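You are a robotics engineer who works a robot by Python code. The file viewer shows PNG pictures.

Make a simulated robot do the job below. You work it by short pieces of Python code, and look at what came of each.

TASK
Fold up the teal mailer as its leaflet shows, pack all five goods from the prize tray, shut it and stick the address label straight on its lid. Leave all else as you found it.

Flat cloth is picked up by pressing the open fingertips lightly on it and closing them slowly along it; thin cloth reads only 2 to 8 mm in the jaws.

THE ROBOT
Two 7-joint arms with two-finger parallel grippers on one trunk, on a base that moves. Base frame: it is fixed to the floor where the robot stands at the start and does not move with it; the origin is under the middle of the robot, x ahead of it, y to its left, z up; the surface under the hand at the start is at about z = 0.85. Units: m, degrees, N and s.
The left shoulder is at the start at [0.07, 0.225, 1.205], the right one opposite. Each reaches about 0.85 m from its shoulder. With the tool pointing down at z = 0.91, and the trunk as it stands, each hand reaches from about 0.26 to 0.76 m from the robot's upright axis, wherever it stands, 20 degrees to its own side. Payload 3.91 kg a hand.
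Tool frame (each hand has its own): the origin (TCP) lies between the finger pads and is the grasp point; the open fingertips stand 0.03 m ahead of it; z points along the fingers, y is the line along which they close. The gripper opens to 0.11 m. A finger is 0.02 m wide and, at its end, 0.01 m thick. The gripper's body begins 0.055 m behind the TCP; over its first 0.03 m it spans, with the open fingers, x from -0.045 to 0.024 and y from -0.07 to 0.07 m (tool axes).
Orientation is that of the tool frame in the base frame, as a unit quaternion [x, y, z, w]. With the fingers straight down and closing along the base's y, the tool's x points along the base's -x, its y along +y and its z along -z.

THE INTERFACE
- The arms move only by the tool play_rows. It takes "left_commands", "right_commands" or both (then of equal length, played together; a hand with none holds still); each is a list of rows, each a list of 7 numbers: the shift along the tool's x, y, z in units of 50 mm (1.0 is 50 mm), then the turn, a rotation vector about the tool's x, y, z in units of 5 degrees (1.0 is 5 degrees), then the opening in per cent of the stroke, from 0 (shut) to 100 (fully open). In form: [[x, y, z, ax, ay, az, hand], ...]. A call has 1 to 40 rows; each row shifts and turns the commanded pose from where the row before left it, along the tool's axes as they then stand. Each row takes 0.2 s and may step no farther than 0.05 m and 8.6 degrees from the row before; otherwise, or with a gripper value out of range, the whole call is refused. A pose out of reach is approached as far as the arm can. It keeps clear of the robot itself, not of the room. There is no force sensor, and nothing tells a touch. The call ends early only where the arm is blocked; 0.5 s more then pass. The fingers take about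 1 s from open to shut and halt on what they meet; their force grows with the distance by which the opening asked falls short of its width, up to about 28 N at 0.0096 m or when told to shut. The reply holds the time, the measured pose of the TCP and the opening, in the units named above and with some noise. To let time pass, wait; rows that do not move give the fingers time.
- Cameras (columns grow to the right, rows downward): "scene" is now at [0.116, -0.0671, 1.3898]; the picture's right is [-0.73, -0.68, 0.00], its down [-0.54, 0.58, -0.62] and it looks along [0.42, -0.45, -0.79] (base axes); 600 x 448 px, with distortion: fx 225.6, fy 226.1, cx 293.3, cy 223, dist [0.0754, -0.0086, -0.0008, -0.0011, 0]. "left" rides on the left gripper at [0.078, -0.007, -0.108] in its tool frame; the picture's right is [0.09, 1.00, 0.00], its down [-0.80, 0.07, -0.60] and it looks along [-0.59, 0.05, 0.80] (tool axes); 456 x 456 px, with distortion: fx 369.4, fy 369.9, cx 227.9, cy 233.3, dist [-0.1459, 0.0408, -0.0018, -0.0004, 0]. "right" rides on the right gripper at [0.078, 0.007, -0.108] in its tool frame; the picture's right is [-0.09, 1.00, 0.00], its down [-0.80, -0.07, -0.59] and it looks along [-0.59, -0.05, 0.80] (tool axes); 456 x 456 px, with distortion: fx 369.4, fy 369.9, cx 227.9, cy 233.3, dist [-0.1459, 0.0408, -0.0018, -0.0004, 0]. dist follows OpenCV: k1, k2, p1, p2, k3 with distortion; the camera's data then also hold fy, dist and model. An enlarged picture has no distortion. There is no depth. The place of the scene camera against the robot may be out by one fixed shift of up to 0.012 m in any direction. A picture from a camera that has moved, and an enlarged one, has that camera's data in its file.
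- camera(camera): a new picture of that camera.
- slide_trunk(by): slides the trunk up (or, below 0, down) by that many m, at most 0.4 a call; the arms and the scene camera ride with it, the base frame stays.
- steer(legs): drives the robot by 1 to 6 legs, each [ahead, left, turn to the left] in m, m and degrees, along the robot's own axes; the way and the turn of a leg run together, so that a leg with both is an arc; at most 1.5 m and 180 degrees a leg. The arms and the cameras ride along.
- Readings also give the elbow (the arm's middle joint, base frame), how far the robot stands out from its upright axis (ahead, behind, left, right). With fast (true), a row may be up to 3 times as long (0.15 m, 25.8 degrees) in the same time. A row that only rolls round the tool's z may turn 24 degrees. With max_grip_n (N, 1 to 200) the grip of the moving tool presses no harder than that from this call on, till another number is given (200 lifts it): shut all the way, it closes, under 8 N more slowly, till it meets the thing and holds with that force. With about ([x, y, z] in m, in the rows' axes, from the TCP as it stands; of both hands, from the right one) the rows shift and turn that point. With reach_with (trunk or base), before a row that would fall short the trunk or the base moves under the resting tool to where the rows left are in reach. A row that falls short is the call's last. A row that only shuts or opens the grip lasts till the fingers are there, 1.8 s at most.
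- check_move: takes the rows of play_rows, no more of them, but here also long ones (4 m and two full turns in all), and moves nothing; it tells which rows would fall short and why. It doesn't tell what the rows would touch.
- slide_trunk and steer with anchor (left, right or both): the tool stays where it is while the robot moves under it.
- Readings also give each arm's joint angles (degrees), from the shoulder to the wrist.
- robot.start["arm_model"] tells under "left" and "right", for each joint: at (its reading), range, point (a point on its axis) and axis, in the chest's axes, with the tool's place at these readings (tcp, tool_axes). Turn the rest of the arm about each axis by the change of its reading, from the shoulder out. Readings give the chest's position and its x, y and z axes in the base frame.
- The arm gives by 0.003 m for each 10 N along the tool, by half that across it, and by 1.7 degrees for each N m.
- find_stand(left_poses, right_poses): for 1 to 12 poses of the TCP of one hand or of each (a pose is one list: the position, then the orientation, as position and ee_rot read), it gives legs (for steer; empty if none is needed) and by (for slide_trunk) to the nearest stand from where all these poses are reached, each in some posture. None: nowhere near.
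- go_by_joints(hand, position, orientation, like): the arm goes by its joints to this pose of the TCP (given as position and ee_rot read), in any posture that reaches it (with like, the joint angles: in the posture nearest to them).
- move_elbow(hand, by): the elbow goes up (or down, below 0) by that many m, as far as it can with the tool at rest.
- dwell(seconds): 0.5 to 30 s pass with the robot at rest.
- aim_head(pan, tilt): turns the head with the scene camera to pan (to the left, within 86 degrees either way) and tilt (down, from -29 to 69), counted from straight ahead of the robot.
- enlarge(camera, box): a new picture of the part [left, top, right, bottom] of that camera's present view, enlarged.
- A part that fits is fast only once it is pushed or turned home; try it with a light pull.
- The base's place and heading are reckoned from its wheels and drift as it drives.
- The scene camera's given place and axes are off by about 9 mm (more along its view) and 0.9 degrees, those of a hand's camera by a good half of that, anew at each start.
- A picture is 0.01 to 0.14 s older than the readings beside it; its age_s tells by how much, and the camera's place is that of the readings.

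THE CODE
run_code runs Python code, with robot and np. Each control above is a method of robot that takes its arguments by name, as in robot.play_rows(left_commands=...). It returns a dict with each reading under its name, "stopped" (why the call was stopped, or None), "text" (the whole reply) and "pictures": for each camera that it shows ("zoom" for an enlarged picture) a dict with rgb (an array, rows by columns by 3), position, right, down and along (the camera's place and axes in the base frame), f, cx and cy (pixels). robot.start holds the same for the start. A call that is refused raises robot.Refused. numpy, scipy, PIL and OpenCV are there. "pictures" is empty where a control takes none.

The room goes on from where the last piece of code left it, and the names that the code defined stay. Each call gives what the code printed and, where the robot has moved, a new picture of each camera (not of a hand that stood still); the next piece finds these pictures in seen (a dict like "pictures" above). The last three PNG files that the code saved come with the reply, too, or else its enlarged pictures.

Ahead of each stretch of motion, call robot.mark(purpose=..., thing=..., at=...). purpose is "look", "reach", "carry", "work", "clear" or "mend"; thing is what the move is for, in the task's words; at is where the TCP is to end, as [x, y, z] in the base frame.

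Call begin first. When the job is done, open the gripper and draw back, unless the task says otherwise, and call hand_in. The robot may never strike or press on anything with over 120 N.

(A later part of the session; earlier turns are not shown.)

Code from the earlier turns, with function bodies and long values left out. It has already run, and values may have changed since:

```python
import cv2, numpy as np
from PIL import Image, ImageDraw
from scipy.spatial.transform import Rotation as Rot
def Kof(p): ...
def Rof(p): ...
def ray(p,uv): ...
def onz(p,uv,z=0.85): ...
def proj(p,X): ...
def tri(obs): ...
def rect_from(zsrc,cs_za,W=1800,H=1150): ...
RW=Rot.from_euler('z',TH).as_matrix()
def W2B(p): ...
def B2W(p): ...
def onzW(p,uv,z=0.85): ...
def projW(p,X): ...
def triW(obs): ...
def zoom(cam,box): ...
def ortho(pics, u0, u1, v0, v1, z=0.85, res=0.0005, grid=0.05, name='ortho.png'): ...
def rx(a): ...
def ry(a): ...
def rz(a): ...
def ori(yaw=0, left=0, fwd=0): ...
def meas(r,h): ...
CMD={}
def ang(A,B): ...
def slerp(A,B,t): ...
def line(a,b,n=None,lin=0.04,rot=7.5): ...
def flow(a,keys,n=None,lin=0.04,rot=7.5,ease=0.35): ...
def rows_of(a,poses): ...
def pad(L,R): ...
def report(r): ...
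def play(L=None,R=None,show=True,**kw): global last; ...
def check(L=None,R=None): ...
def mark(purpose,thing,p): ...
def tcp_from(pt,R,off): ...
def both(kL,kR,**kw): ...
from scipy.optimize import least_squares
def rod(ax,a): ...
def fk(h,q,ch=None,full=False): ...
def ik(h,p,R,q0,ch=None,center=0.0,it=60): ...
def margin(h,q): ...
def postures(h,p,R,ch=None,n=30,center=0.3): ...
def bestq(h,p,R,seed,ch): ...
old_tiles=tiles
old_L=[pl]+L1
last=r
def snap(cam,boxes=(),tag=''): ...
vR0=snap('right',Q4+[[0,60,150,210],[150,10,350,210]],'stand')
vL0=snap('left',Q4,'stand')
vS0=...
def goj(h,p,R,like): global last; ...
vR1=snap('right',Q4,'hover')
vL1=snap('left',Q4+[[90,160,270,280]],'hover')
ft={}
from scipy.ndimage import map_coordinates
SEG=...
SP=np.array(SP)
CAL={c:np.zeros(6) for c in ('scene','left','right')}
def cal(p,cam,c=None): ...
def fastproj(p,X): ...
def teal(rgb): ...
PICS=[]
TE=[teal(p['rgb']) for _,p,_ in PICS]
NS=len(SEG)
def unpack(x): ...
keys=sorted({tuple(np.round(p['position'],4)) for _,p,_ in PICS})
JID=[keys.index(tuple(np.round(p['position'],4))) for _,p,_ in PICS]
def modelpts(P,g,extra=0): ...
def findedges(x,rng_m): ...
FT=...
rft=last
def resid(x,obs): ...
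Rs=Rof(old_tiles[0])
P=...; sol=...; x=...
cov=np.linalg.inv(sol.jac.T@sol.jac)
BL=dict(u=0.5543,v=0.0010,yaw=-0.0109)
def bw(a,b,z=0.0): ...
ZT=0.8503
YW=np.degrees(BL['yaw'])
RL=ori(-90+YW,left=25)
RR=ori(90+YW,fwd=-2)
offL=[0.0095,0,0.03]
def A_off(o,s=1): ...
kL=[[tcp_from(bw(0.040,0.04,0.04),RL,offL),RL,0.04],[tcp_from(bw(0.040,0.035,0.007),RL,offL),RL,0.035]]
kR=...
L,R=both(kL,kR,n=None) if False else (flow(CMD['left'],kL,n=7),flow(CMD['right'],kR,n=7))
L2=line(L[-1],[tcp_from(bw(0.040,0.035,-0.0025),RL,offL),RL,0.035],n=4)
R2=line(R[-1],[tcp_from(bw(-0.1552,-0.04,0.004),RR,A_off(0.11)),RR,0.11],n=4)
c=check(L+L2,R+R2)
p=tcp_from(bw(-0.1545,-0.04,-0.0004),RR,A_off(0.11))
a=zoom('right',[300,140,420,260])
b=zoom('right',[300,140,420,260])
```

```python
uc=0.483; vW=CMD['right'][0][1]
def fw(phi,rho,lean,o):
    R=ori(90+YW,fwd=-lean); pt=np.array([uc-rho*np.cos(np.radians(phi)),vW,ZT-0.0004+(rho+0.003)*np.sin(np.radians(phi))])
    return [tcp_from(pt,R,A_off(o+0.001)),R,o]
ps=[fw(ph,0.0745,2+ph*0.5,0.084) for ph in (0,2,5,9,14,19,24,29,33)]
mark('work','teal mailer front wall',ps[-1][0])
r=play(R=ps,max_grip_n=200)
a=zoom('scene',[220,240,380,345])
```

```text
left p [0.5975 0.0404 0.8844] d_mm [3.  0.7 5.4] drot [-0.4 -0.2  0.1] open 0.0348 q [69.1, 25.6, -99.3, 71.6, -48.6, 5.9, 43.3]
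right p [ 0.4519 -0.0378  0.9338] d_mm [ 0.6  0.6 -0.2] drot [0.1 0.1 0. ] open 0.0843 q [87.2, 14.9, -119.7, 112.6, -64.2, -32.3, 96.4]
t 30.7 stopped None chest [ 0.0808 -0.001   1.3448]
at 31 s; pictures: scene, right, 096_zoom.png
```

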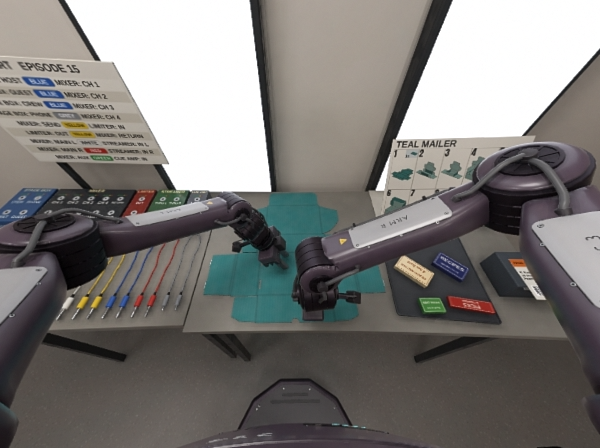

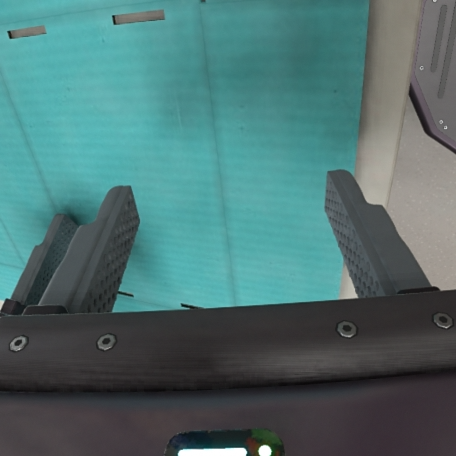

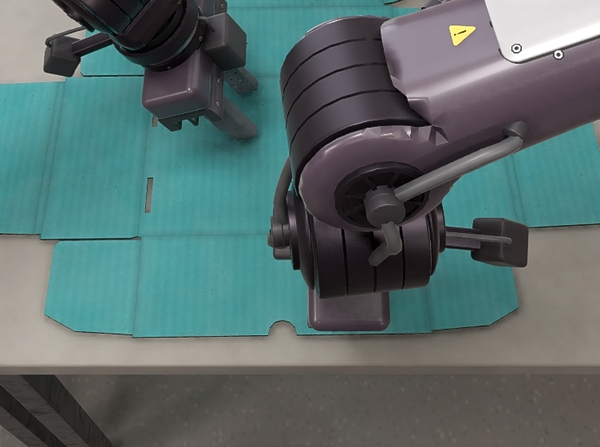

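```python
T=0.002
# panels in the flat blank (a,b), with parent and hinge (point, direction); positive angle folds up
DB,WB=0.0735,0.1150
def mirror(poly,s): return [(a,b*s) for a,b in poly]
PAN={}
PAN['base']=dict(par=None,poly=[(-DB,-WB),(-DB,WB),(DB,WB),(DB,-WB)])
PAN['front']=dict(par='base',h=((-DB,0),(0,1)),poly=[(-DB,-.1122),(-DB,.1122),(-.1517,.1122),(-.1517,.011),(-.1445,.008),(-.141,0),(-.1445,-.008),(-.1517,-.011),(-.1517,-.1122)])
PAN['back']=dict(par='base',h=((DB,0),(0,-1)),poly=[(DB,-.1122),(DB,.1122),(.1505,.1122),(.1505,-.1122)])
PAN['lid']=dict(par='back',h=((.1505,0),(0,-1)),poly=[(.1505,-.1042),(.1505,.1042),(.2935,.1042),(.2935,-.1042)])
PAN['tuck']=dict(par='lid',h=((.2935,0),(0,-1)),poly=[(.2935,-.0993),(.2935,.0993),(.343,.0993),(.359,.093),(.3657,.077),(.3657,-.077),(.359,-.093),(.343,-.0993)])
for n,s in (('L',1),('R',-1)):
    PAN['ef'+n]=dict(par='front',h=((0,s*.1122),(s,0)),poly=mirror([(-.0765,.1122),(-.0765,.178),(-.080,.1816),(-.134,.1816),(-.147,.156),(-.1498,.1122)],s))
    PAN['eb'+n]=dict(par='back',h=((0,s*.1122),(s,0)),poly=mirror([(.0765,.1122),(.0765,.178),(.080,.1815),(.133,.1815),(.146,.156),(.1488,.1122)],s))
    PAN['so'+n]=dict(par='base',h=((0,s*WB),(s,0)),poly=mirror([(-.075,WB),(-.075,.193),(.075,.193),(.075,WB)],s))
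    PAN['st'+n]=dict(par='so'+n,h=((0,s*.193),(s,0)),poly=mirror([(-.071,.193),(-.071,.1995),(.071,.1995),(.071,.193)],s))
    PAN['si'+n]=dict(par='st'+n,h=((0,s*.1995),(s,0)),poly=mirror([(-.0705,.1995),(-.068,.2755),(-.053,.2755),(-.051,.278),(-.026,.278),(-.024,.2755),(.024,.2755),(.026,.278),(.051,.278),(.053,.2755),(.068,.2755),(.0705,.1995)],s))
    PAN['d'+n]=dict(par='lid',h=((0,s*.1042),(s,0)),poly=mirror([(.1525,.1042),(.155,.116),(.162,.130),(.172,.142),(.190,.158),(.213,.1725),(.2645,.1725),(.2885,.1042)],s))
ST={k:0.0 for k in PAN if k!='base'}
def frames(st,bl=None):
    bl=bl or BL; F={'base':(rz(np.degrees(bl['yaw']))@ry(bl.get('pitch',0))@rx(bl.get('roll',0)),np.array([bl['u'],bl['v'],ZT+T/2+bl.get('dz',0)]))}
    for k,v in PAN.items():
        if v['par'] is None: continue
        Rp,tp=F[v['par']]; pt=np.r_[v['h'][0],0.]; Rh=rod(np.r_[v['h'][1],0.],np.radians(st[k]))
        F[k]=(Rp@Rh,Rp@(pt-Rh@pt)+tp)
    return F
def ppt(k,a,b,z=0,st=None,bl=None):
    R,t=frames(st or ST,bl)[k]; return R@np.array([a,b,z])+t
def overlay(p,cam,st=None,bl=None,z=T/2,scale=1,only=None):
    q=cal(p,cam); F=frames(st or ST,bl); im=cv2.resize(p['rgb'],None,fx=scale,fy=scale,interpolation=cv2.INTER_CUBIC).copy()
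    for k,v in PAN.items():
        if only and k not in only: continue
        R,t=F[k]; Pn=np.c_[np.array(v['poly']),np.full(len(v['poly']),z)]@R.T+t; Pn=np.vstack([Pn,Pn[:1]])
        for i in range(len(Pn)-1):
            X=np.linspace(Pn[i],Pn[i+1],10); uv,d=fastproj(q,W2B(X))
            c=(W2B(X)-q['position'])@np.array([q['right'],q['down'],q['along']]).T
            ok=(d>0.02)&(np.hypot(c[:,0],c[:,1])<1.6*d)
            if ok.sum()>1: cv2.polylines(im,[np.round(((uv[ok]+0.5)*scale-0.5)*16).astype(np.int32)],False,(255,40,40),1,cv2.LINE_AA,4)
    return im
def save(name,*ims):
    h=max(i.shape[0] for i in ims); Image.fromarray(np.hstack([np.pad(i,((0,h-i.shape[0]),(0,0),(0,0))) for i in ims])).save(name)
print(ppt('front',-.1517,0,st={**ST,'front':30}),ppt('soL',0,.193,st={**ST,'soL':30}),ppt('back',.15,0,st={**ST,'back':30}),ppt('efR',-.1,-.18,st={**ST,'efR':30}))
BL['u']=0.5603
zs=zoom('scene',[195,250,305,335]); pl=robot.camera(camera='left')['pictures']['left']; pr=robot.camera(camera='right')['pictures']['right']
save('a.png',overlay(zs,'scene',scale=2)); save('b.png',overlay(pr,'right',scale=2),overlay(pl,'left',scale=2))
```

```text
[0.4131 0.0025 0.8904] [0.5563 0.1835 0.8903] [ 0.694  -0.0005  0.8895] [ 0.4524 -0.1688  0.8852]
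at 31 s; pictures: a.png, b.png
```

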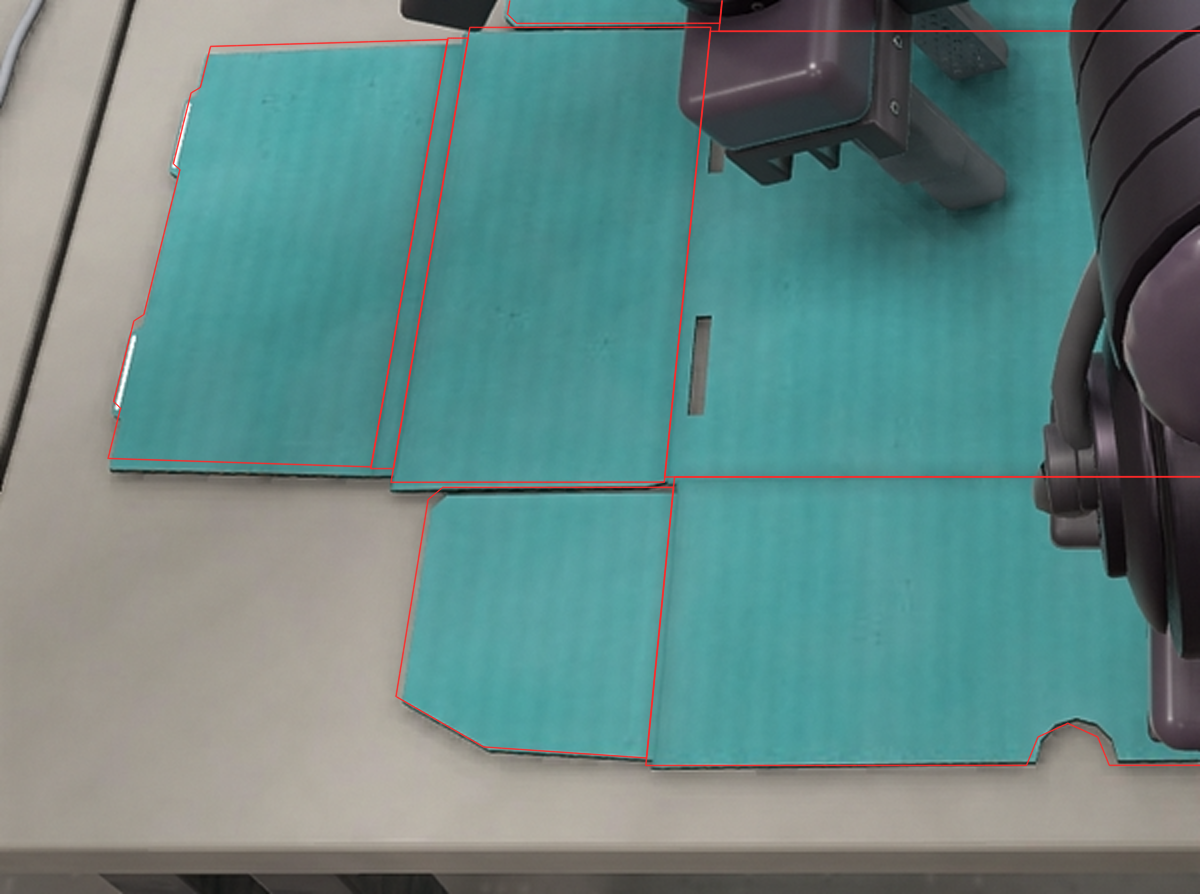

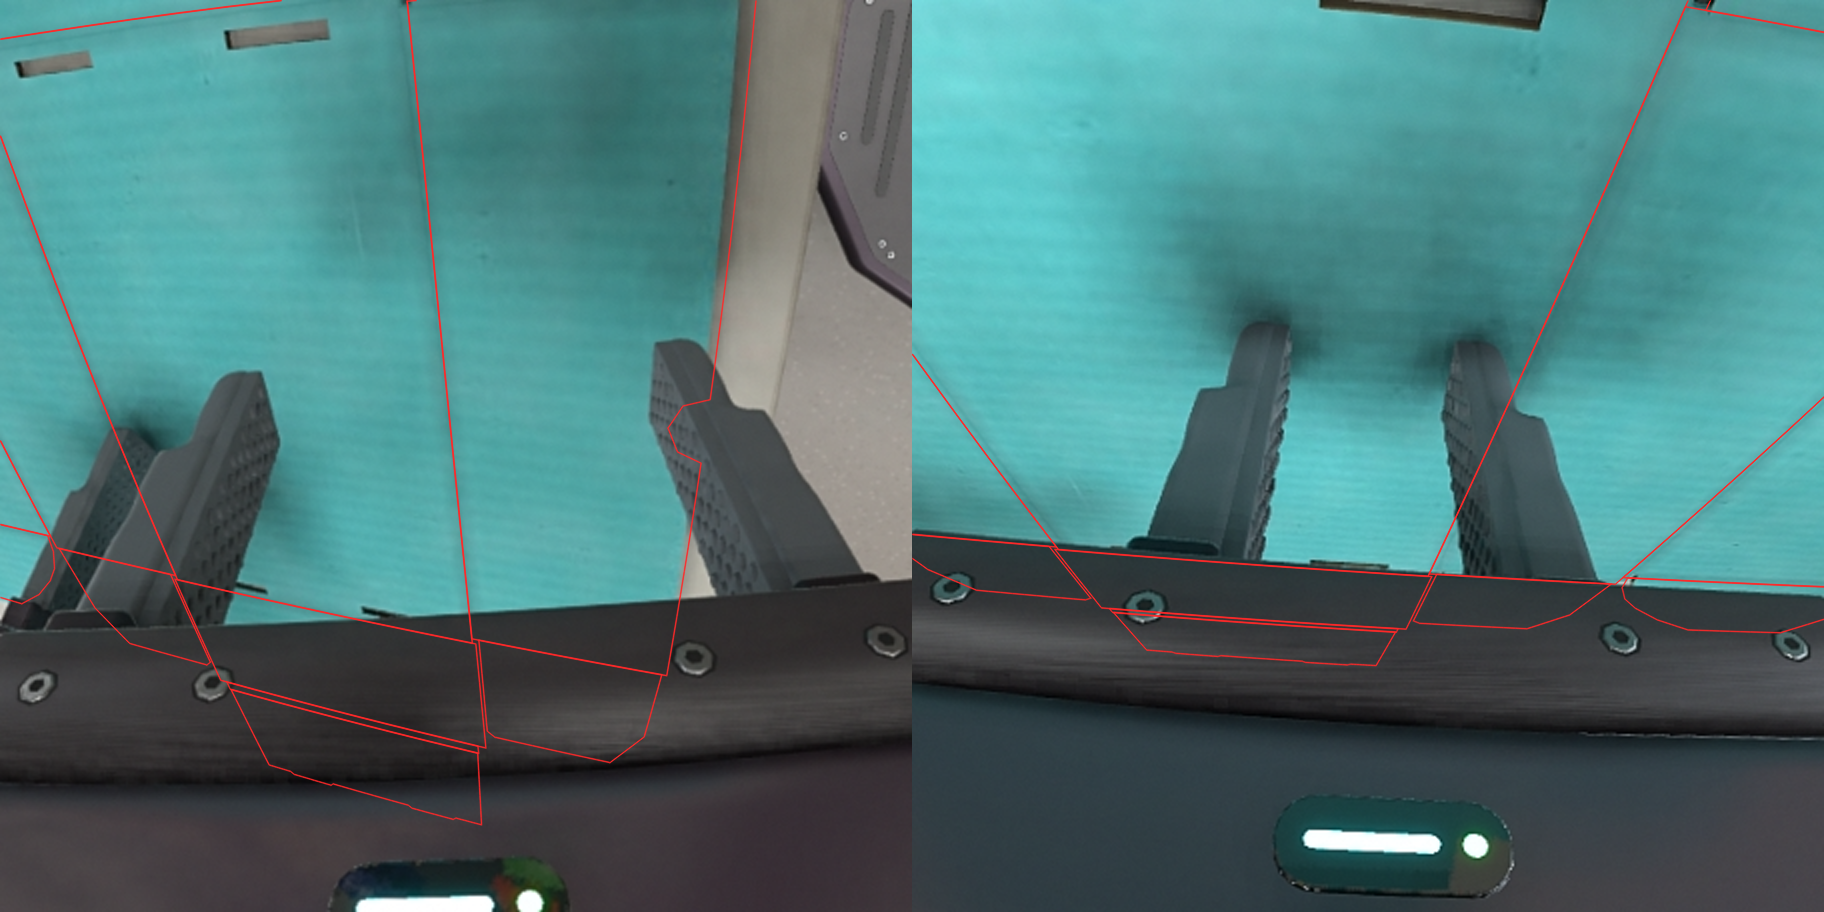

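```python
def edge_samples(step=0.008):
    S=[]
    for k,v in PAN.items():
        poly=np.array(v['poly']); c=poly.mean(0)
        for i in range(len(poly)):
            p0,p1=poly[i],poly[(i+1)%len(poly)]; d=p1-p0; Ln=np.linalg.norm(d)
            if Ln<0.012: continue
            n=np.array([-d[1],d[0]])/Ln
            from matplotlib.path import Path
            if Path(poly).contains_point((p0+p1)/2+n*0.001): n=-n
            for t in np.linspace(0.003,Ln-0.003,max(2,int(Ln/step))):
                p=p0+d/Ln*t
                S.append((k,p,n,d/Ln))
    for s in (1,-1):
        for a in (-.05,-.038,-.027,.027,.038,.05):
            S.append(('base',np.array([a,s*.1064]),np.array([0,s*1.]),np.array([1.,0])))
    return S
try:
    import matplotlib
except Exception as e: print(e)
def inpoly(poly,p): return cv2.pointPolygonTest((np.array(poly)*1000).astype(np.float32),(float(p[0]*1000),float(p[1]*1000)),False)>0
def edge_samples(step=0.008):
    S=[]
    for k,v in PAN.items():
        poly=np.array(v['poly'])
        for i in range(len(poly)):
            p0,p1=poly[i],poly[(i+1)%len(poly)]; d=p1-p0; Ln=np.linalg.norm(d)
            if Ln<0.012: continue
            n=np.array([-d[1],d[0]])/Ln
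            if inpoly(poly,(p0+p1)/2+n*0.001): n=-n
            for t in np.linspace(0.003,Ln-0.003,max(2,int(Ln/step))):
                p=p0+d/Ln*t
                if any(inpoly(w['poly'],p+n*0.0008) for kk,w in PAN.items() if kk!=k): continue
                S.append((k,p,n,d/Ln))
    return S
ES=edge_samples(); print(len(ES))
EK=[e[0] for e in ES]; EP=np.array([np.r_[e[1],0] for e in ES]); EN=np.array([np.r_[e[2],0] for e in ES]); ED=np.array([np.r_[e[3],0] for e in ES])
def espts(st,bl,campos):
    F=frames(st,bl); R=np.array([F[k][0] for k in EK]); t=np.array([F[k][1] for k in EK])
    X=np.einsum('nij,nj->ni',R,EP)+t; nz=R[:,:,2]; sg=np.sign(((campos-X)*nz).sum(1))
    return X+nz*sg[:,None]*T/2,np.einsum('nij,nj->ni',R,EN),np.einsum('nij,nj->ni',R,ED)
def fit(pics,free,ranges=(0.006,0.003,0.002),apply=True,minbright=70,verbose=True):
    st=dict(ST);bl=dict(BL); qs=[cal(p,c) for c,p in pics]; Ts=[teal(p['rgb']) for c,p in pics]
    def setx(x):
        for k,v in zip(free,x):
            if k in ('u','v','yaw','dz'): bl[k]=v
            elif k in ('pitch','roll'): bl[k]=v*100
            else: st[k]=v*100
    x=np.array([bl.get(k,0) if k in ('u','v','yaw','dz') else (bl.get(k,0)/100 if k in ('pitch','roll') else st[k]/100) for k in free]); x0=x.copy()
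    for rr in ranges:
        obs=[]
        for q,Tm in zip(qs,Ts):
            X,N,D=espts(st,bl,B2W(q['position'])); a,dep=fastproj(q,W2B(X)); b,_=fastproj(q,W2B(X+N*0.001)); c,_=fastproj(q,W2B(X+D*0.001))
            h,w=Tm.shape; ids=[];uv=[];nn=[]
            cc=(W2B(X)-q['position'])@np.array([q['right'],q['down'],q['along']]).T
            for j in range(len(a)):
                if dep[j]<0.04 or np.hypot(*cc[j,:2])>1.5*dep[j]: continue
                tt=c[j]-a[j]; n=np.array([-tt[1],tt[0]])/np.linalg.norm(tt); k=n@(b[j]-a[j]); px=q['f']/dep[j]
                if abs(k)<0.15*px*0.001: continue
                n=n*np.sign(k); s=np.linspace(-1,1,61)*max(rr*px,3); pts=a[j]+s[:,None]*n
                if pts.min()<2 or pts[:,0].max()>w-3 or pts[:,1].max()>h-3: continue
                val=map_coordinates(Tm,[pts[:,1],pts[:,0]],order=1); hi=val[:5].mean(); lo=val[-5:].mean()
                if hi<28 or lo>10: continue
                o=q['rgb'][int(pts[-1,1]),int(pts[-1,0])].astype(float)
                if o.mean()<minbright or o[2]>o[0]+2: continue
                th=hi/2; idx=np.where((val[:-1]>=th)&(val[1:]<th))[0]
                if len(idx)!=1: continue
                i0=idx[0]; f=(val[i0]-th)/(val[i0]-val[i0+1]); ids.append(j); uv.append(pts[i0]+f*(pts[i0+1]-pts[i0])); nn.append(n/px)
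            obs.append((np.array(ids,int),np.array(uv).reshape(-1,2),np.array(nn).reshape(-1,2)))
        def res(x):
            setx(x); out=[]
            for q,(ids,uv,nn) in zip(qs,obs):
                if len(ids): out.append(((fastproj(q,W2B(espts(st,bl,B2W(q['position']))[0][ids]))[0]-uv)*nn).sum(1)/0.0006)
            out.append((x-x0)/np.array([0.02 if k in ('u','v','dz') else 0.2 for k in free])); return np.concatenate(out)
        s=least_squares(res,x,loss='soft_l1',x_scale=0.01); x=s.x; setx(x)
    sd=np.sqrt(np.diag(np.linalg.pinv(s.jac.T@s.jac)))
    if verbose: print('n',[len(o[0]) for o in obs],'rms mm %.2f'%(0.6*np.sqrt(np.mean(s.fun**2))),{k:(round(float(v if k in('u','v','yaw','dz') else v*100),4),round(float(e if k in('u','v','yaw','dz') else e*100),4)) for k,v,e in zip(free,x,sd)})
    if apply: ST.update(st);BL.update(bl)
    return st,bl
zs2=zoom('scene',[190,185,400,340]); zr=zoom('right',[228,0,456,228])
fit([('scene',zs),('scene',zs2)],['u','v','yaw'])
fit([('scene',zs),('scene',zs2),('right',zr)],['u','v','yaw','front'])
fit([('right',zr)],['u'],apply=False)
save('a.png',overlay(zs2,'scene',scale=2),overlay(zr,'right',scale=2))
```

```text
No module named 'matplotlib'
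323
n [65, 175] rms mm 0.39 {'u': (0.5613, 0.0001), 'v': (0.0008, 0.0001), 'yaw': (0.0036, 0.0003)}
n [66, 174, 9] rms mm 0.41 {'u': (0.5612, 0.0001), 'v': (0.0007, 0.0001), 'yaw': (0.0037, 0.0003), 'front': (0.8537, 0.2985)}
n [4] rms mm 0.04 {'u': (0.5621, 0.0003)}
at 31 s; pictures: none, as the robot has not moved
```

```python
BL['u']=0.5617; ST['front']=0; YW=np.degrees(BL['yaw'])
uc=bw(-DB,-0.039)[0]; print(uc)
def fw(phi,rho,lean,o,dz=0):
    R=ori(90+YW,fwd=-lean); pt=np.array([uc-rho*np.cos(np.radians(phi)),vW,ZT-0.0008+0.078*np.sin(np.radians(phi))*min(1,rho/0.0745)+dz])
    return [tcp_from(pt,R,A_off(o)),R,o]
ps=flow(CMD['right'],[fw(0,0.082,2.5,0.084,0.012),fw(0,0.082,2.5,0.084,0.0)],n=6)+[fw(0,0.082,2.5,0.084),fw(0,0.078,2.5,0.084),fw(0,0.0745,2.5,0.084)]
mark('mend','teal mailer front wall',ps[-1][0])
r=play(R=ps)
a=zoom('right',[280,120,400,240])
ps=[fw(ph,0.0745,2.5,0.084) for ph in (1.5,3.5,6,9)]
mark('work','teal mailer front wall',ps[-1][0])
r=play(R=ps)
b=zoom('right',[280,120,400,240]); save('a.png',a['rgb'],b['rgb'])
```

```text
0.488344844527837
left p [0.5975 0.0404 0.8844] d_mm [3.  0.7 5.4] drot [-0.4 -0.2  0.1] open 0.0348 q [69.2, 25.6, -99.3, 71.7, -48.7, 5.9, 43.3]
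right p [ 0.4508 -0.039   0.8824] d_mm [-3.7 -1.2  1.1] drot [-0.   0.8  0.4] open 0.0851 q [81.8, 14.8, -119.8, 98.5, -59.2, -14.2, 81.8]
t 32.7 stopped None chest [ 0.0794 -0.0012  1.3428]
left p [0.5979 0.0403 0.8844] d_mm [3.3 0.7 5.4] drot [-0.3 -0.3  0.2] open 0.0349 q [69.1, 25.6, -99.3, 71.5, -48.6, 5.9, 43.2]
right p [ 0.453  -0.0397  0.8919] d_mm [-2.4 -2.  -1.6] drot [-0.3  0.4  0.6] open 0.0852 q [83.3, 14.9, -119.8, 99.6, -59.8, -13.7, 82.8]
t 33.9 stopped None chest [ 0.0798 -0.002   1.345 ]
at 34 s; pictures: scene, right, a.png
```

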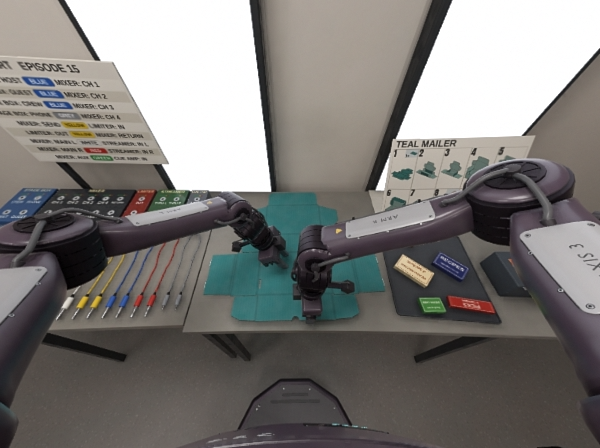

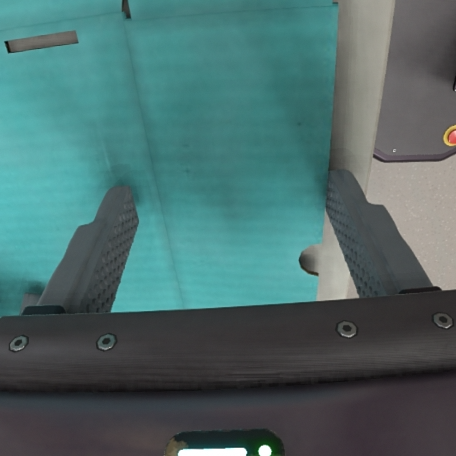

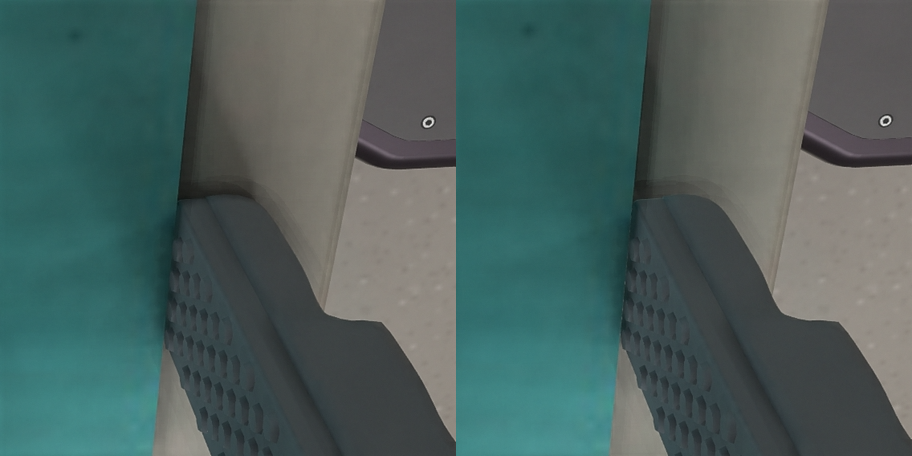

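```python
def fw2(phi,rho,lean,o,zr=None):
    R=ori(90+YW,fwd=-lean); pt=np.array([uc-rho*np.cos(np.radians(phi)),vW,ZT+(zr or rho)*np.sin(np.radians(phi))-0.0008])
    return [tcp_from(pt,R,A_off(o)),R,o]
ps=[fw2(13,.0745,3,.084,.078),fw2(18,.0745,5,.084,.078),fw2(23,.0742,8,.084,.0775),fw2(28,.074,11,.084,.077),fw2(33,.0738,14,.084,.0765),fw2(38,.0733,17,.084,.075),fw2(43,.072,20,.084,.073),fw2(48,.0695,22,.084)]
mark('work','teal mailer front wall',ps[-1][0])
r=play(R=ps)
```

```text
left p [0.5981 0.0395 0.8848] d_mm [ 3.5 -0.1  5.8] drot [-0.4 -0.3  0.2] open 0.0348 q [69.2, 25.6, -99.3, 71.7, -48.6, 5.9, 43.3]
right p [ 0.4692 -0.0383  0.9445] d_mm [-0.3 -0.5 -0.2] drot [0.2 0.1 0. ] open 0.0845 q [89.6, 14.4, -120.4, 112.6, -64.0, -33.7, 96.3]
t 35.8 stopped None chest [ 0.0805 -0.0001  1.3456]
at 36 s; pictures: scene, right
```

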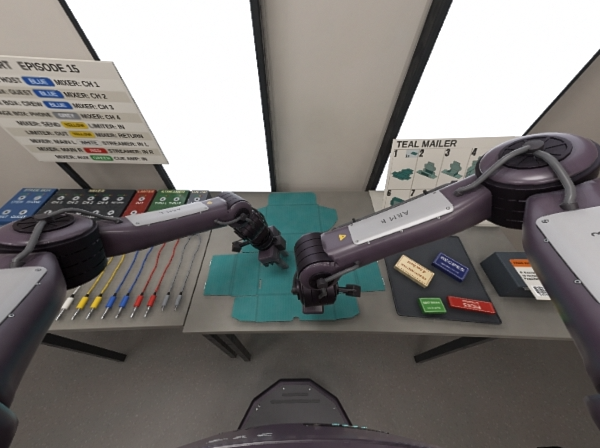

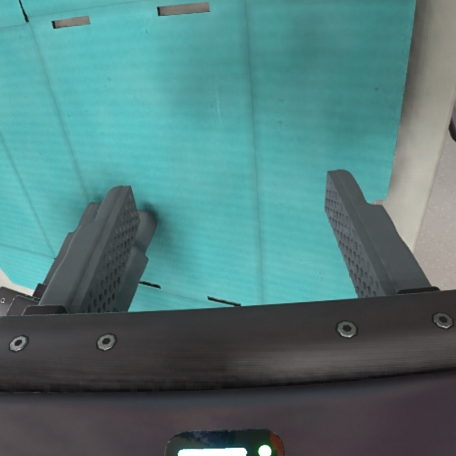

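```python
def S(*boxes): return [('scene',zoom('scene',b)) for b in boxes]
def H(h,*boxes): return [(h,zoom(h,b)) for b in boxes] if boxes else [(h,robot.camera(camera=h)['pictures'][h])]
pics=S([190,185,400,340],[215,275,305,340],[300,255,400,335])+H('right',[228,0,456,228])
ST['front']=5
fit(pics,['u','v','yaw','front'],ranges=(0.008,0.005,0.003,0.002))
save('a.png',overlay(pics[1][1],'scene',scale=1.5),overlay(pics[3][1],'right',scale=1.5))
```

```text
n [169, 29, 23, 9] rms mm 0.46 {'u': (0.5633, 0.0001), 'v': (0.0007, 0.0001), 'yaw': (0.0156, 0.0003), 'front': (4.746, 0.261)}
at 36 s; pictures: a.png
```

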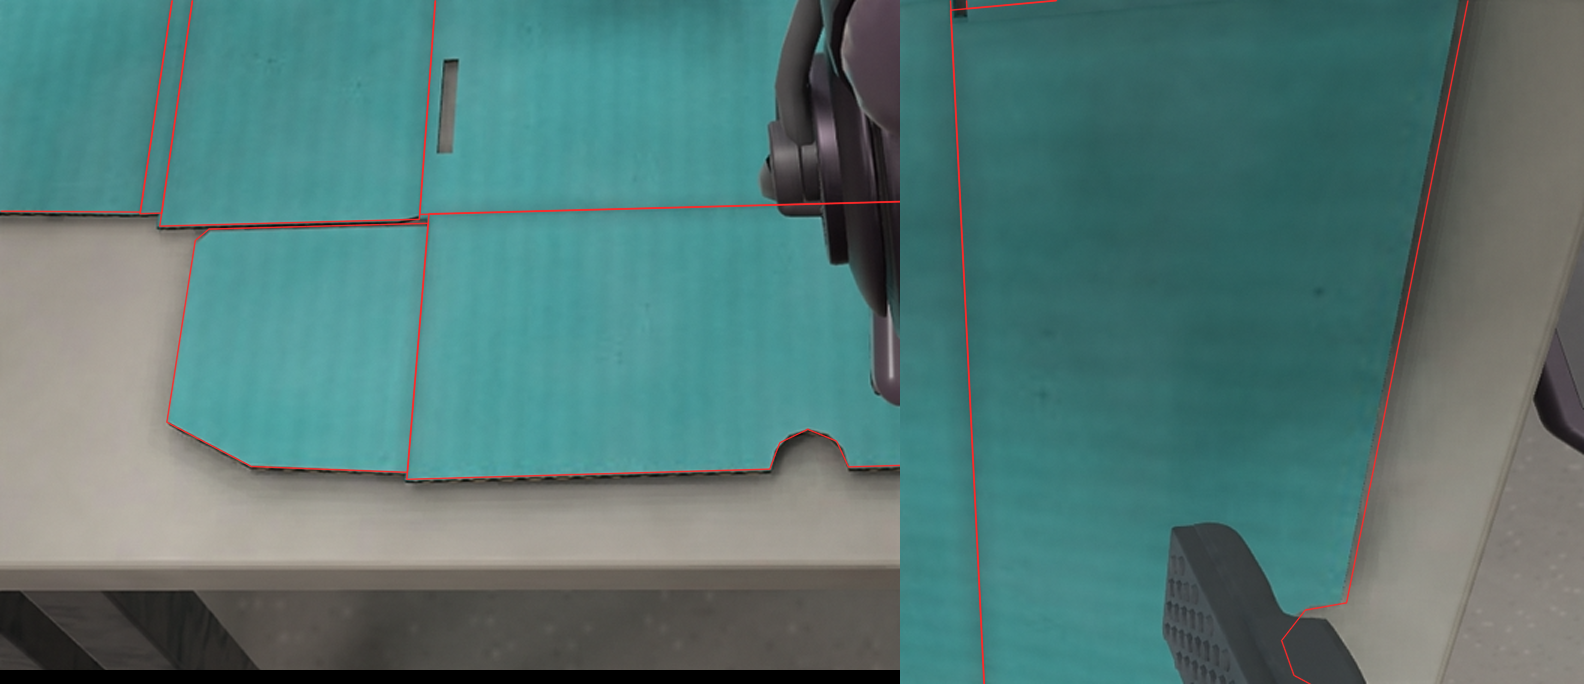

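```python
YW=np.degrees(BL['yaw']); uc=bw(-DB,-0.039)[0]+0.0003; print(uc)
def fz(z,rho,lean,o):
    R=ori(90+YW,fwd=-lean); pt=np.array([uc-np.sqrt(rho**2-(z-0.001)**2),vW,ZT+z])
    return [tcp_from(pt,R,A_off(o)),R,o]
def fp(phi,rho,lean,o):
    R=ori(90+YW,fwd=-lean); pt=np.array([uc-rho*np.cos(np.radians(phi)),vW,ZT+0.001+rho*np.sin(np.radians(phi))])
    return [tcp_from(pt,R,A_off(o)),R,o]
ps=flow(CMD['right'],[fz(0.025,0.088,28,0.084),fz(0.0035,0.083,30,0.084)],n=6)+[fz(0.0035,0.080,30,.084),fz(0.0035,0.0745,30,.084),fz(0.004,0.074,30,.084),fz(.008,.0738,32,.084),fz(.013,.073,36,.084),fz(.019,.0715,40,.084),fz(.025,.0685,42,.084),fp(28,.065,42,.084),fp(36,.062,40,.084)]
c=check(R=ps)
mark('mend','teal mailer front wall',ps[-1][0])
if 'short' not in c['text']: r=play(R=ps)
```

```text
0.49069219283220095
every row is in reach
left p [0.5971 0.0401 0.8845] d_mm [2.5 0.4 5.5] drot [-0.3 -0.5  0.3] open 0.0340 q [69.2, 25.6, -99.3, 71.5, -48.4, 5.9, 43.2]
right p [ 0.4519 -0.0387  0.936 ] d_mm [-1.6 -1.4 -1.7] drot [0.  0.6 0.2] open 0.0849 q [85.2, 2.5, -127.8, 114.0, -76.1, -55.7, 119.3]
t 39.4 stopped None chest [ 0.0803 -0.0018  1.345 ]
at 39 s; pictures: scene, right
```

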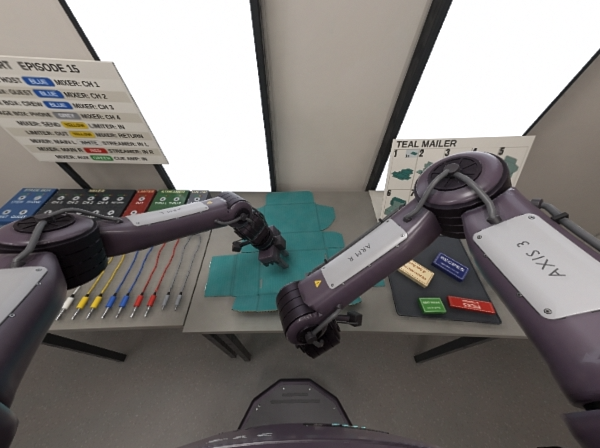

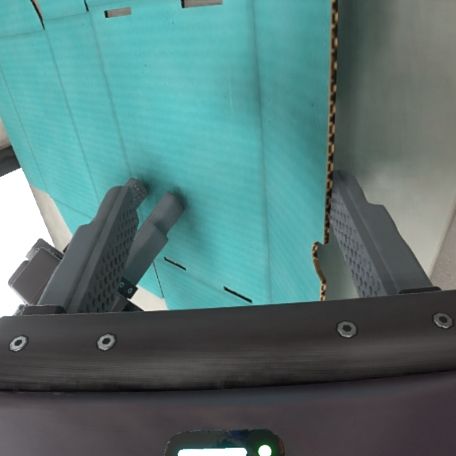

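```python
pics=S([190,185,400,340],[200,250,305,335])+H('right',[228,0,456,228])
ST['front']=40
fit(pics,['u','v','yaw','front'],ranges=(0.012,0.008,0.005,0.003,0.002))
save('a.png',overlay(pics[1][1],'scene',scale=1.5),overlay(seen['right'],'right',scale=1.5))
save('b.png',overlay(pics[0][1],'scene',scale=2))
```

```text
n [144, 53, 1] rms mm 0.40 {'u': (0.5683, 0.0001), 'v': (-0.0003, 0.0001), 'yaw': (0.051, 0.0004), 'front': (35.7037, 0.1574)}
at 39 s; pictures: a.png, b.png
```

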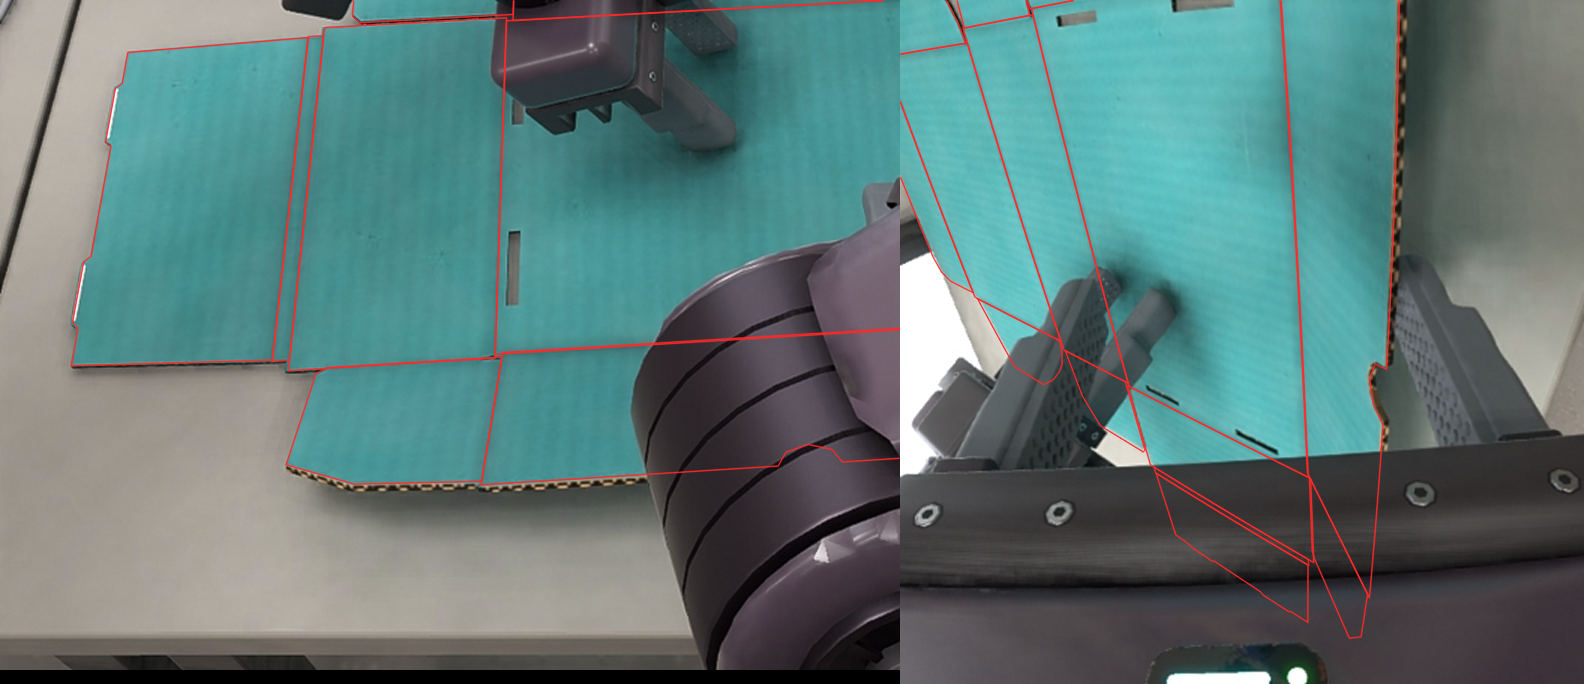

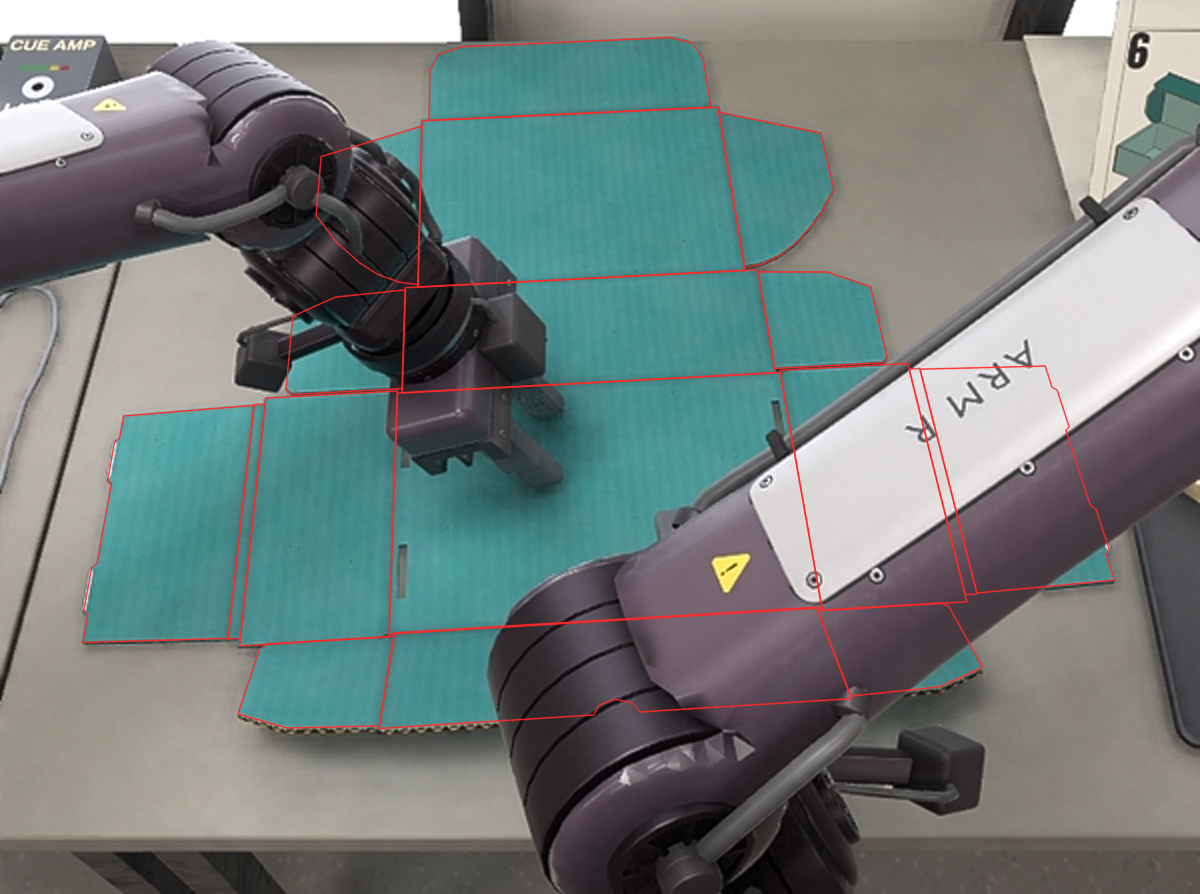

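```python
YW0=YW; YW=np.degrees(BL['yaw']); uc=bw(-DB,-0.035)[0]; print(uc)
Lp=[CMD['left'][0]+[0,0,-0.004],CMD['left'][1],CMD['left'][2]]
ps=[fp(ph,rho,le,0.084) for ph,rho,le in [(34,.0675,40),(41,.067,39),(49,.0665,37),(57,.066,34),(65,.0655,31),(73,.065,28),(81,.0645,25),(88,.064,22),(94,.064,20),(99,.064,18)]]
L=line(CMD['left'],Lp,n=2)
c=check(L,ps)
mark('work','teal mailer front wall',ps[-1][0])
if 'short' not in c['text']: r=play(L,ps)
pics=S([190,185,400,340],[200,250,305,335])
ST['front']=98
fit(pics,['u','v','yaw','front'],ranges=(0.012,0.008,0.005,0.003,0.002))
save('a.png',overlay(pics[1][1],'scene',scale=1.5),overlay(H('right')[0][1],'right',scale=1.5))
```

```text
0.4966292031147168
every row is in reach
left p [0.5973 0.0401 0.8843] d_mm [2.8 0.4 9.3] drot [-0.6 -0.3  0. ] open 0.0346 q [69.0, 25.2, -99.3, 70.7, -48.4, 6.3, 42.9]
right p [ 0.5362 -0.0352  0.9548] d_mm [-1.1  0.6 -1.2] drot [ 0.1  0.4 -0.1] open 0.0848 q [93.5, 14.4, -120.3, 100.8, -58.7, -19.5, 82.1]
t 41.6 stopped None chest [0.079  0.0003 1.3451]
n [132, 48] rms mm 0.44 {'u': (0.5684, 0.0001), 'v': (-0.0004, 0.0001), 'yaw': (0.0503, 0.0003), 'front': (97.2678, 0.5147)}
at 42 s; pictures: scene, right, a.png
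```

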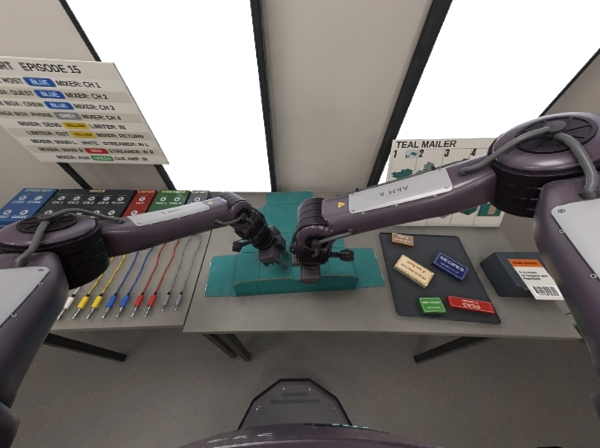

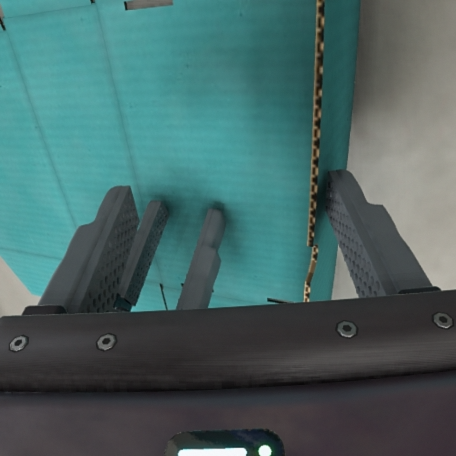

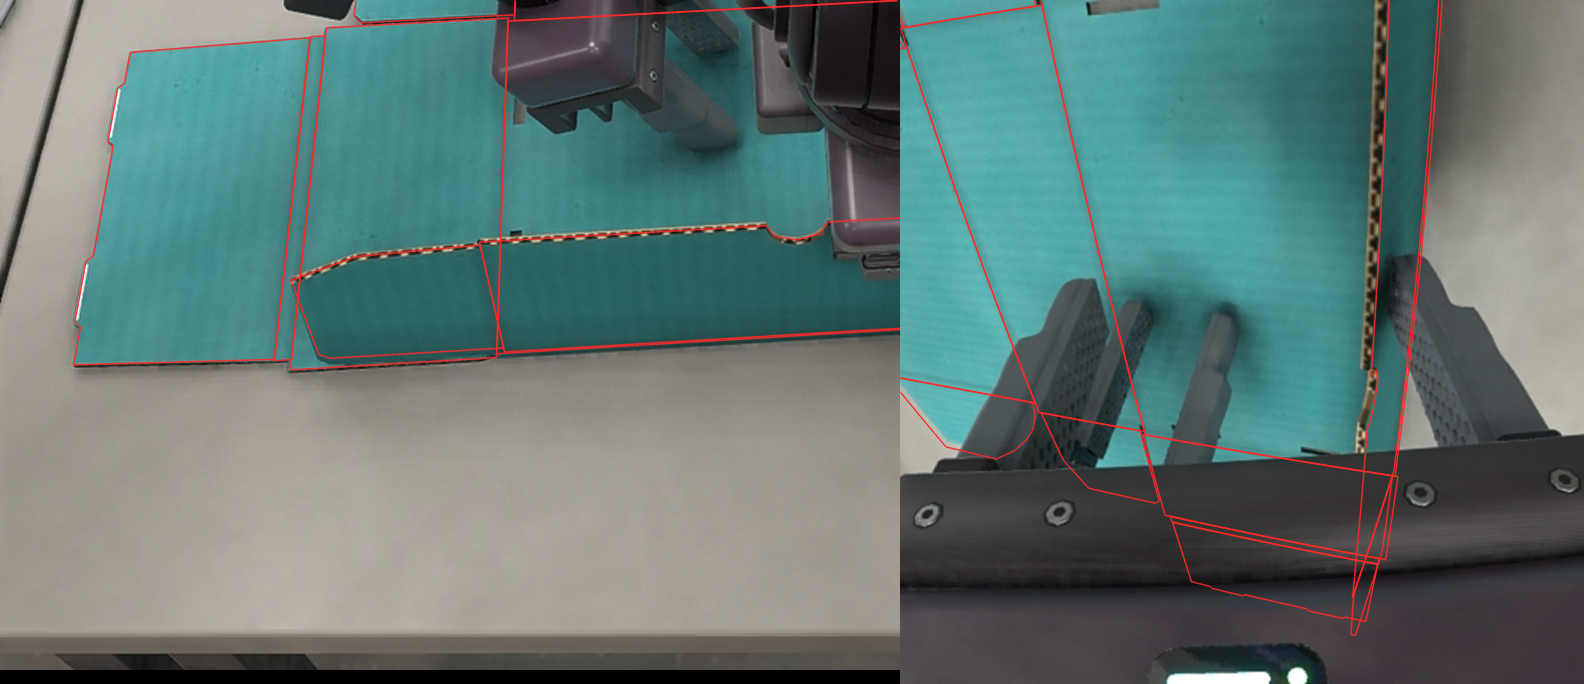

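```python
ps=[fp(ph,rho,le,0.084) for ph,rho,le in [(104,.064,17),(108.5,.064,16),(108.5,.064,16),(98,.064,16),(85,.064,16),(72,.066,16)]]
mark('work','teal mailer front wall',ps[1][0])
r=play(R=ps)
pics=S([190,185,400,340],[200,250,305,335])
ST['front']=85
save('a.png',overlay(pics[1][1],'scene',scale=1.5),overlay(H('right')[0][1],'right',scale=1.5))
```

```text
left p [0.5973 0.0401 0.8843] d_mm [2.8 0.4 9.3] drot [-0.5 -0.2  0.1] open 0.0346 q [68.8, 25.1, -99.4, 70.5, -48.3, 6.3, 42.8]
right p [ 0.5095 -0.0363  0.9522] d_mm [ 1.2 -0.5 -2.3] drot [ 0.1 -0.  -0.2] open 0.0842 q [93.2, 14.8, -120.5, 104.7, -59.8, -20.4, 85.2]
t 43.3 stopped None chest [ 0.0805 -0.0005  1.3481]
at 43 s; pictures: scene, right, a.png
```

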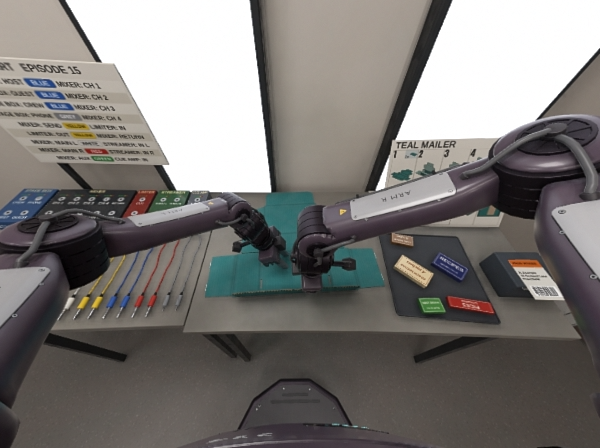

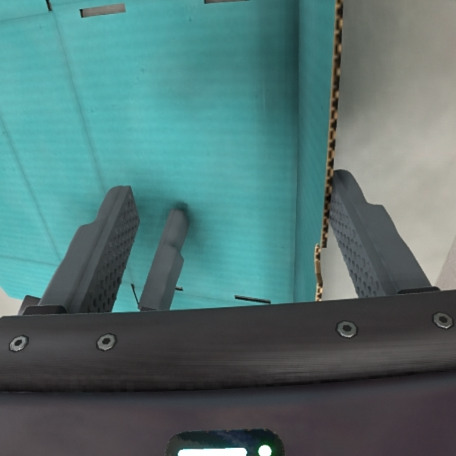

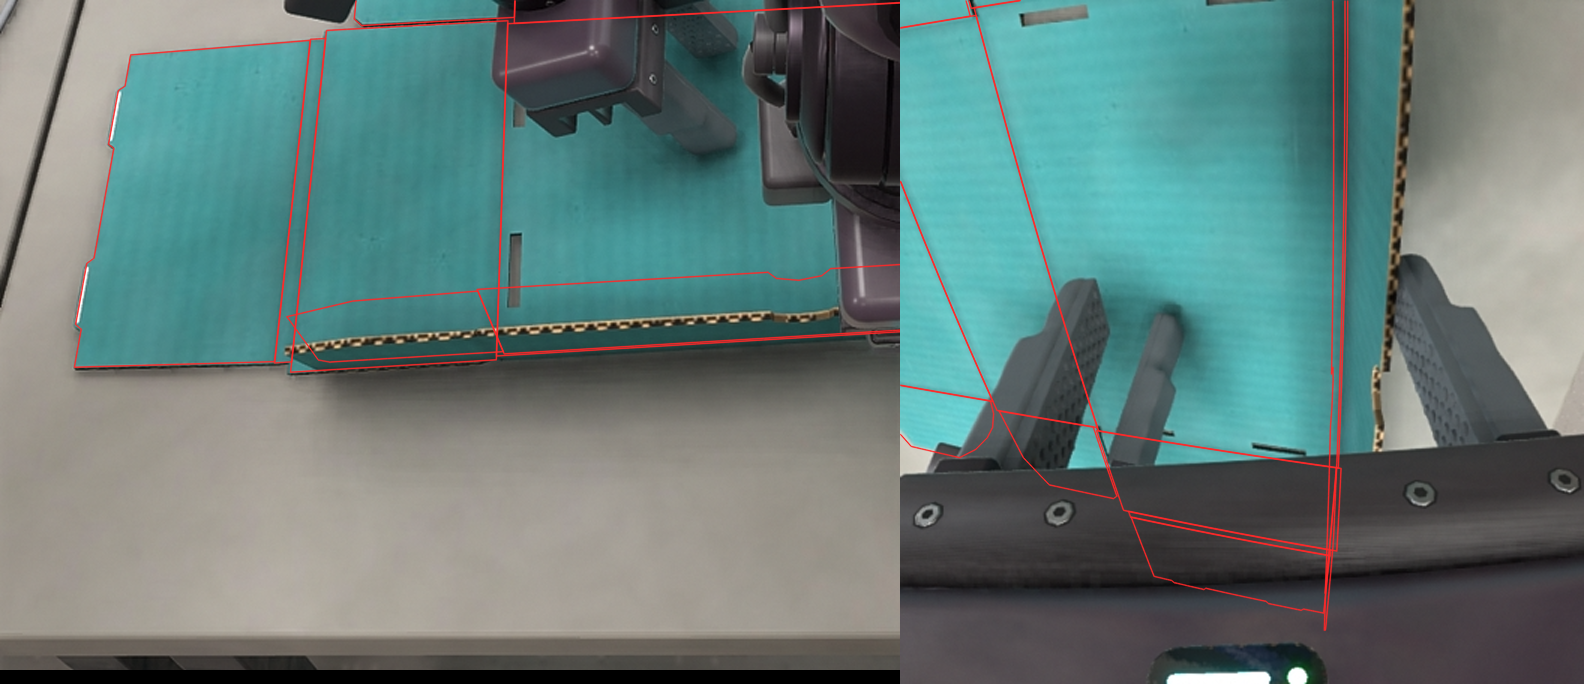

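```python
ps=[fp(ph,rho,le,0.084) for ph,rho,le in [(61,.068,17),(50,.072,18)]]
mark('work','teal mailer front wall',ps[-1][0])
r=play(R=ps)
pics=S([190,185,400,340],[200,250,305,335])
ST['front']=70
save('a.png',overlay(pics[1][1],'scene',scale=1.5),overlay(H('right')[0][1],'right',scale=1.5))
```

```text
left p [0.5973 0.0401 0.8843] d_mm [2.8 0.4 9.3] drot [-0.6 -0.3  0.1] open 0.0346 q [68.8, 25.1, -99.4, 70.5, -48.3, 6.3, 42.8]
right p [ 0.4816 -0.036   0.9484] d_mm [ 0.6 -0.2  0.5] drot [ 0.2  0.1 -0.2] open 0.0846 q [91.8, 14.1, -121.1, 109.3, -61.1, -26.1, 90.3]
t 44.0 stopped None chest [ 0.0805 -0.0003  1.3481]
at 44 s; pictures: scene, right, a.png
```

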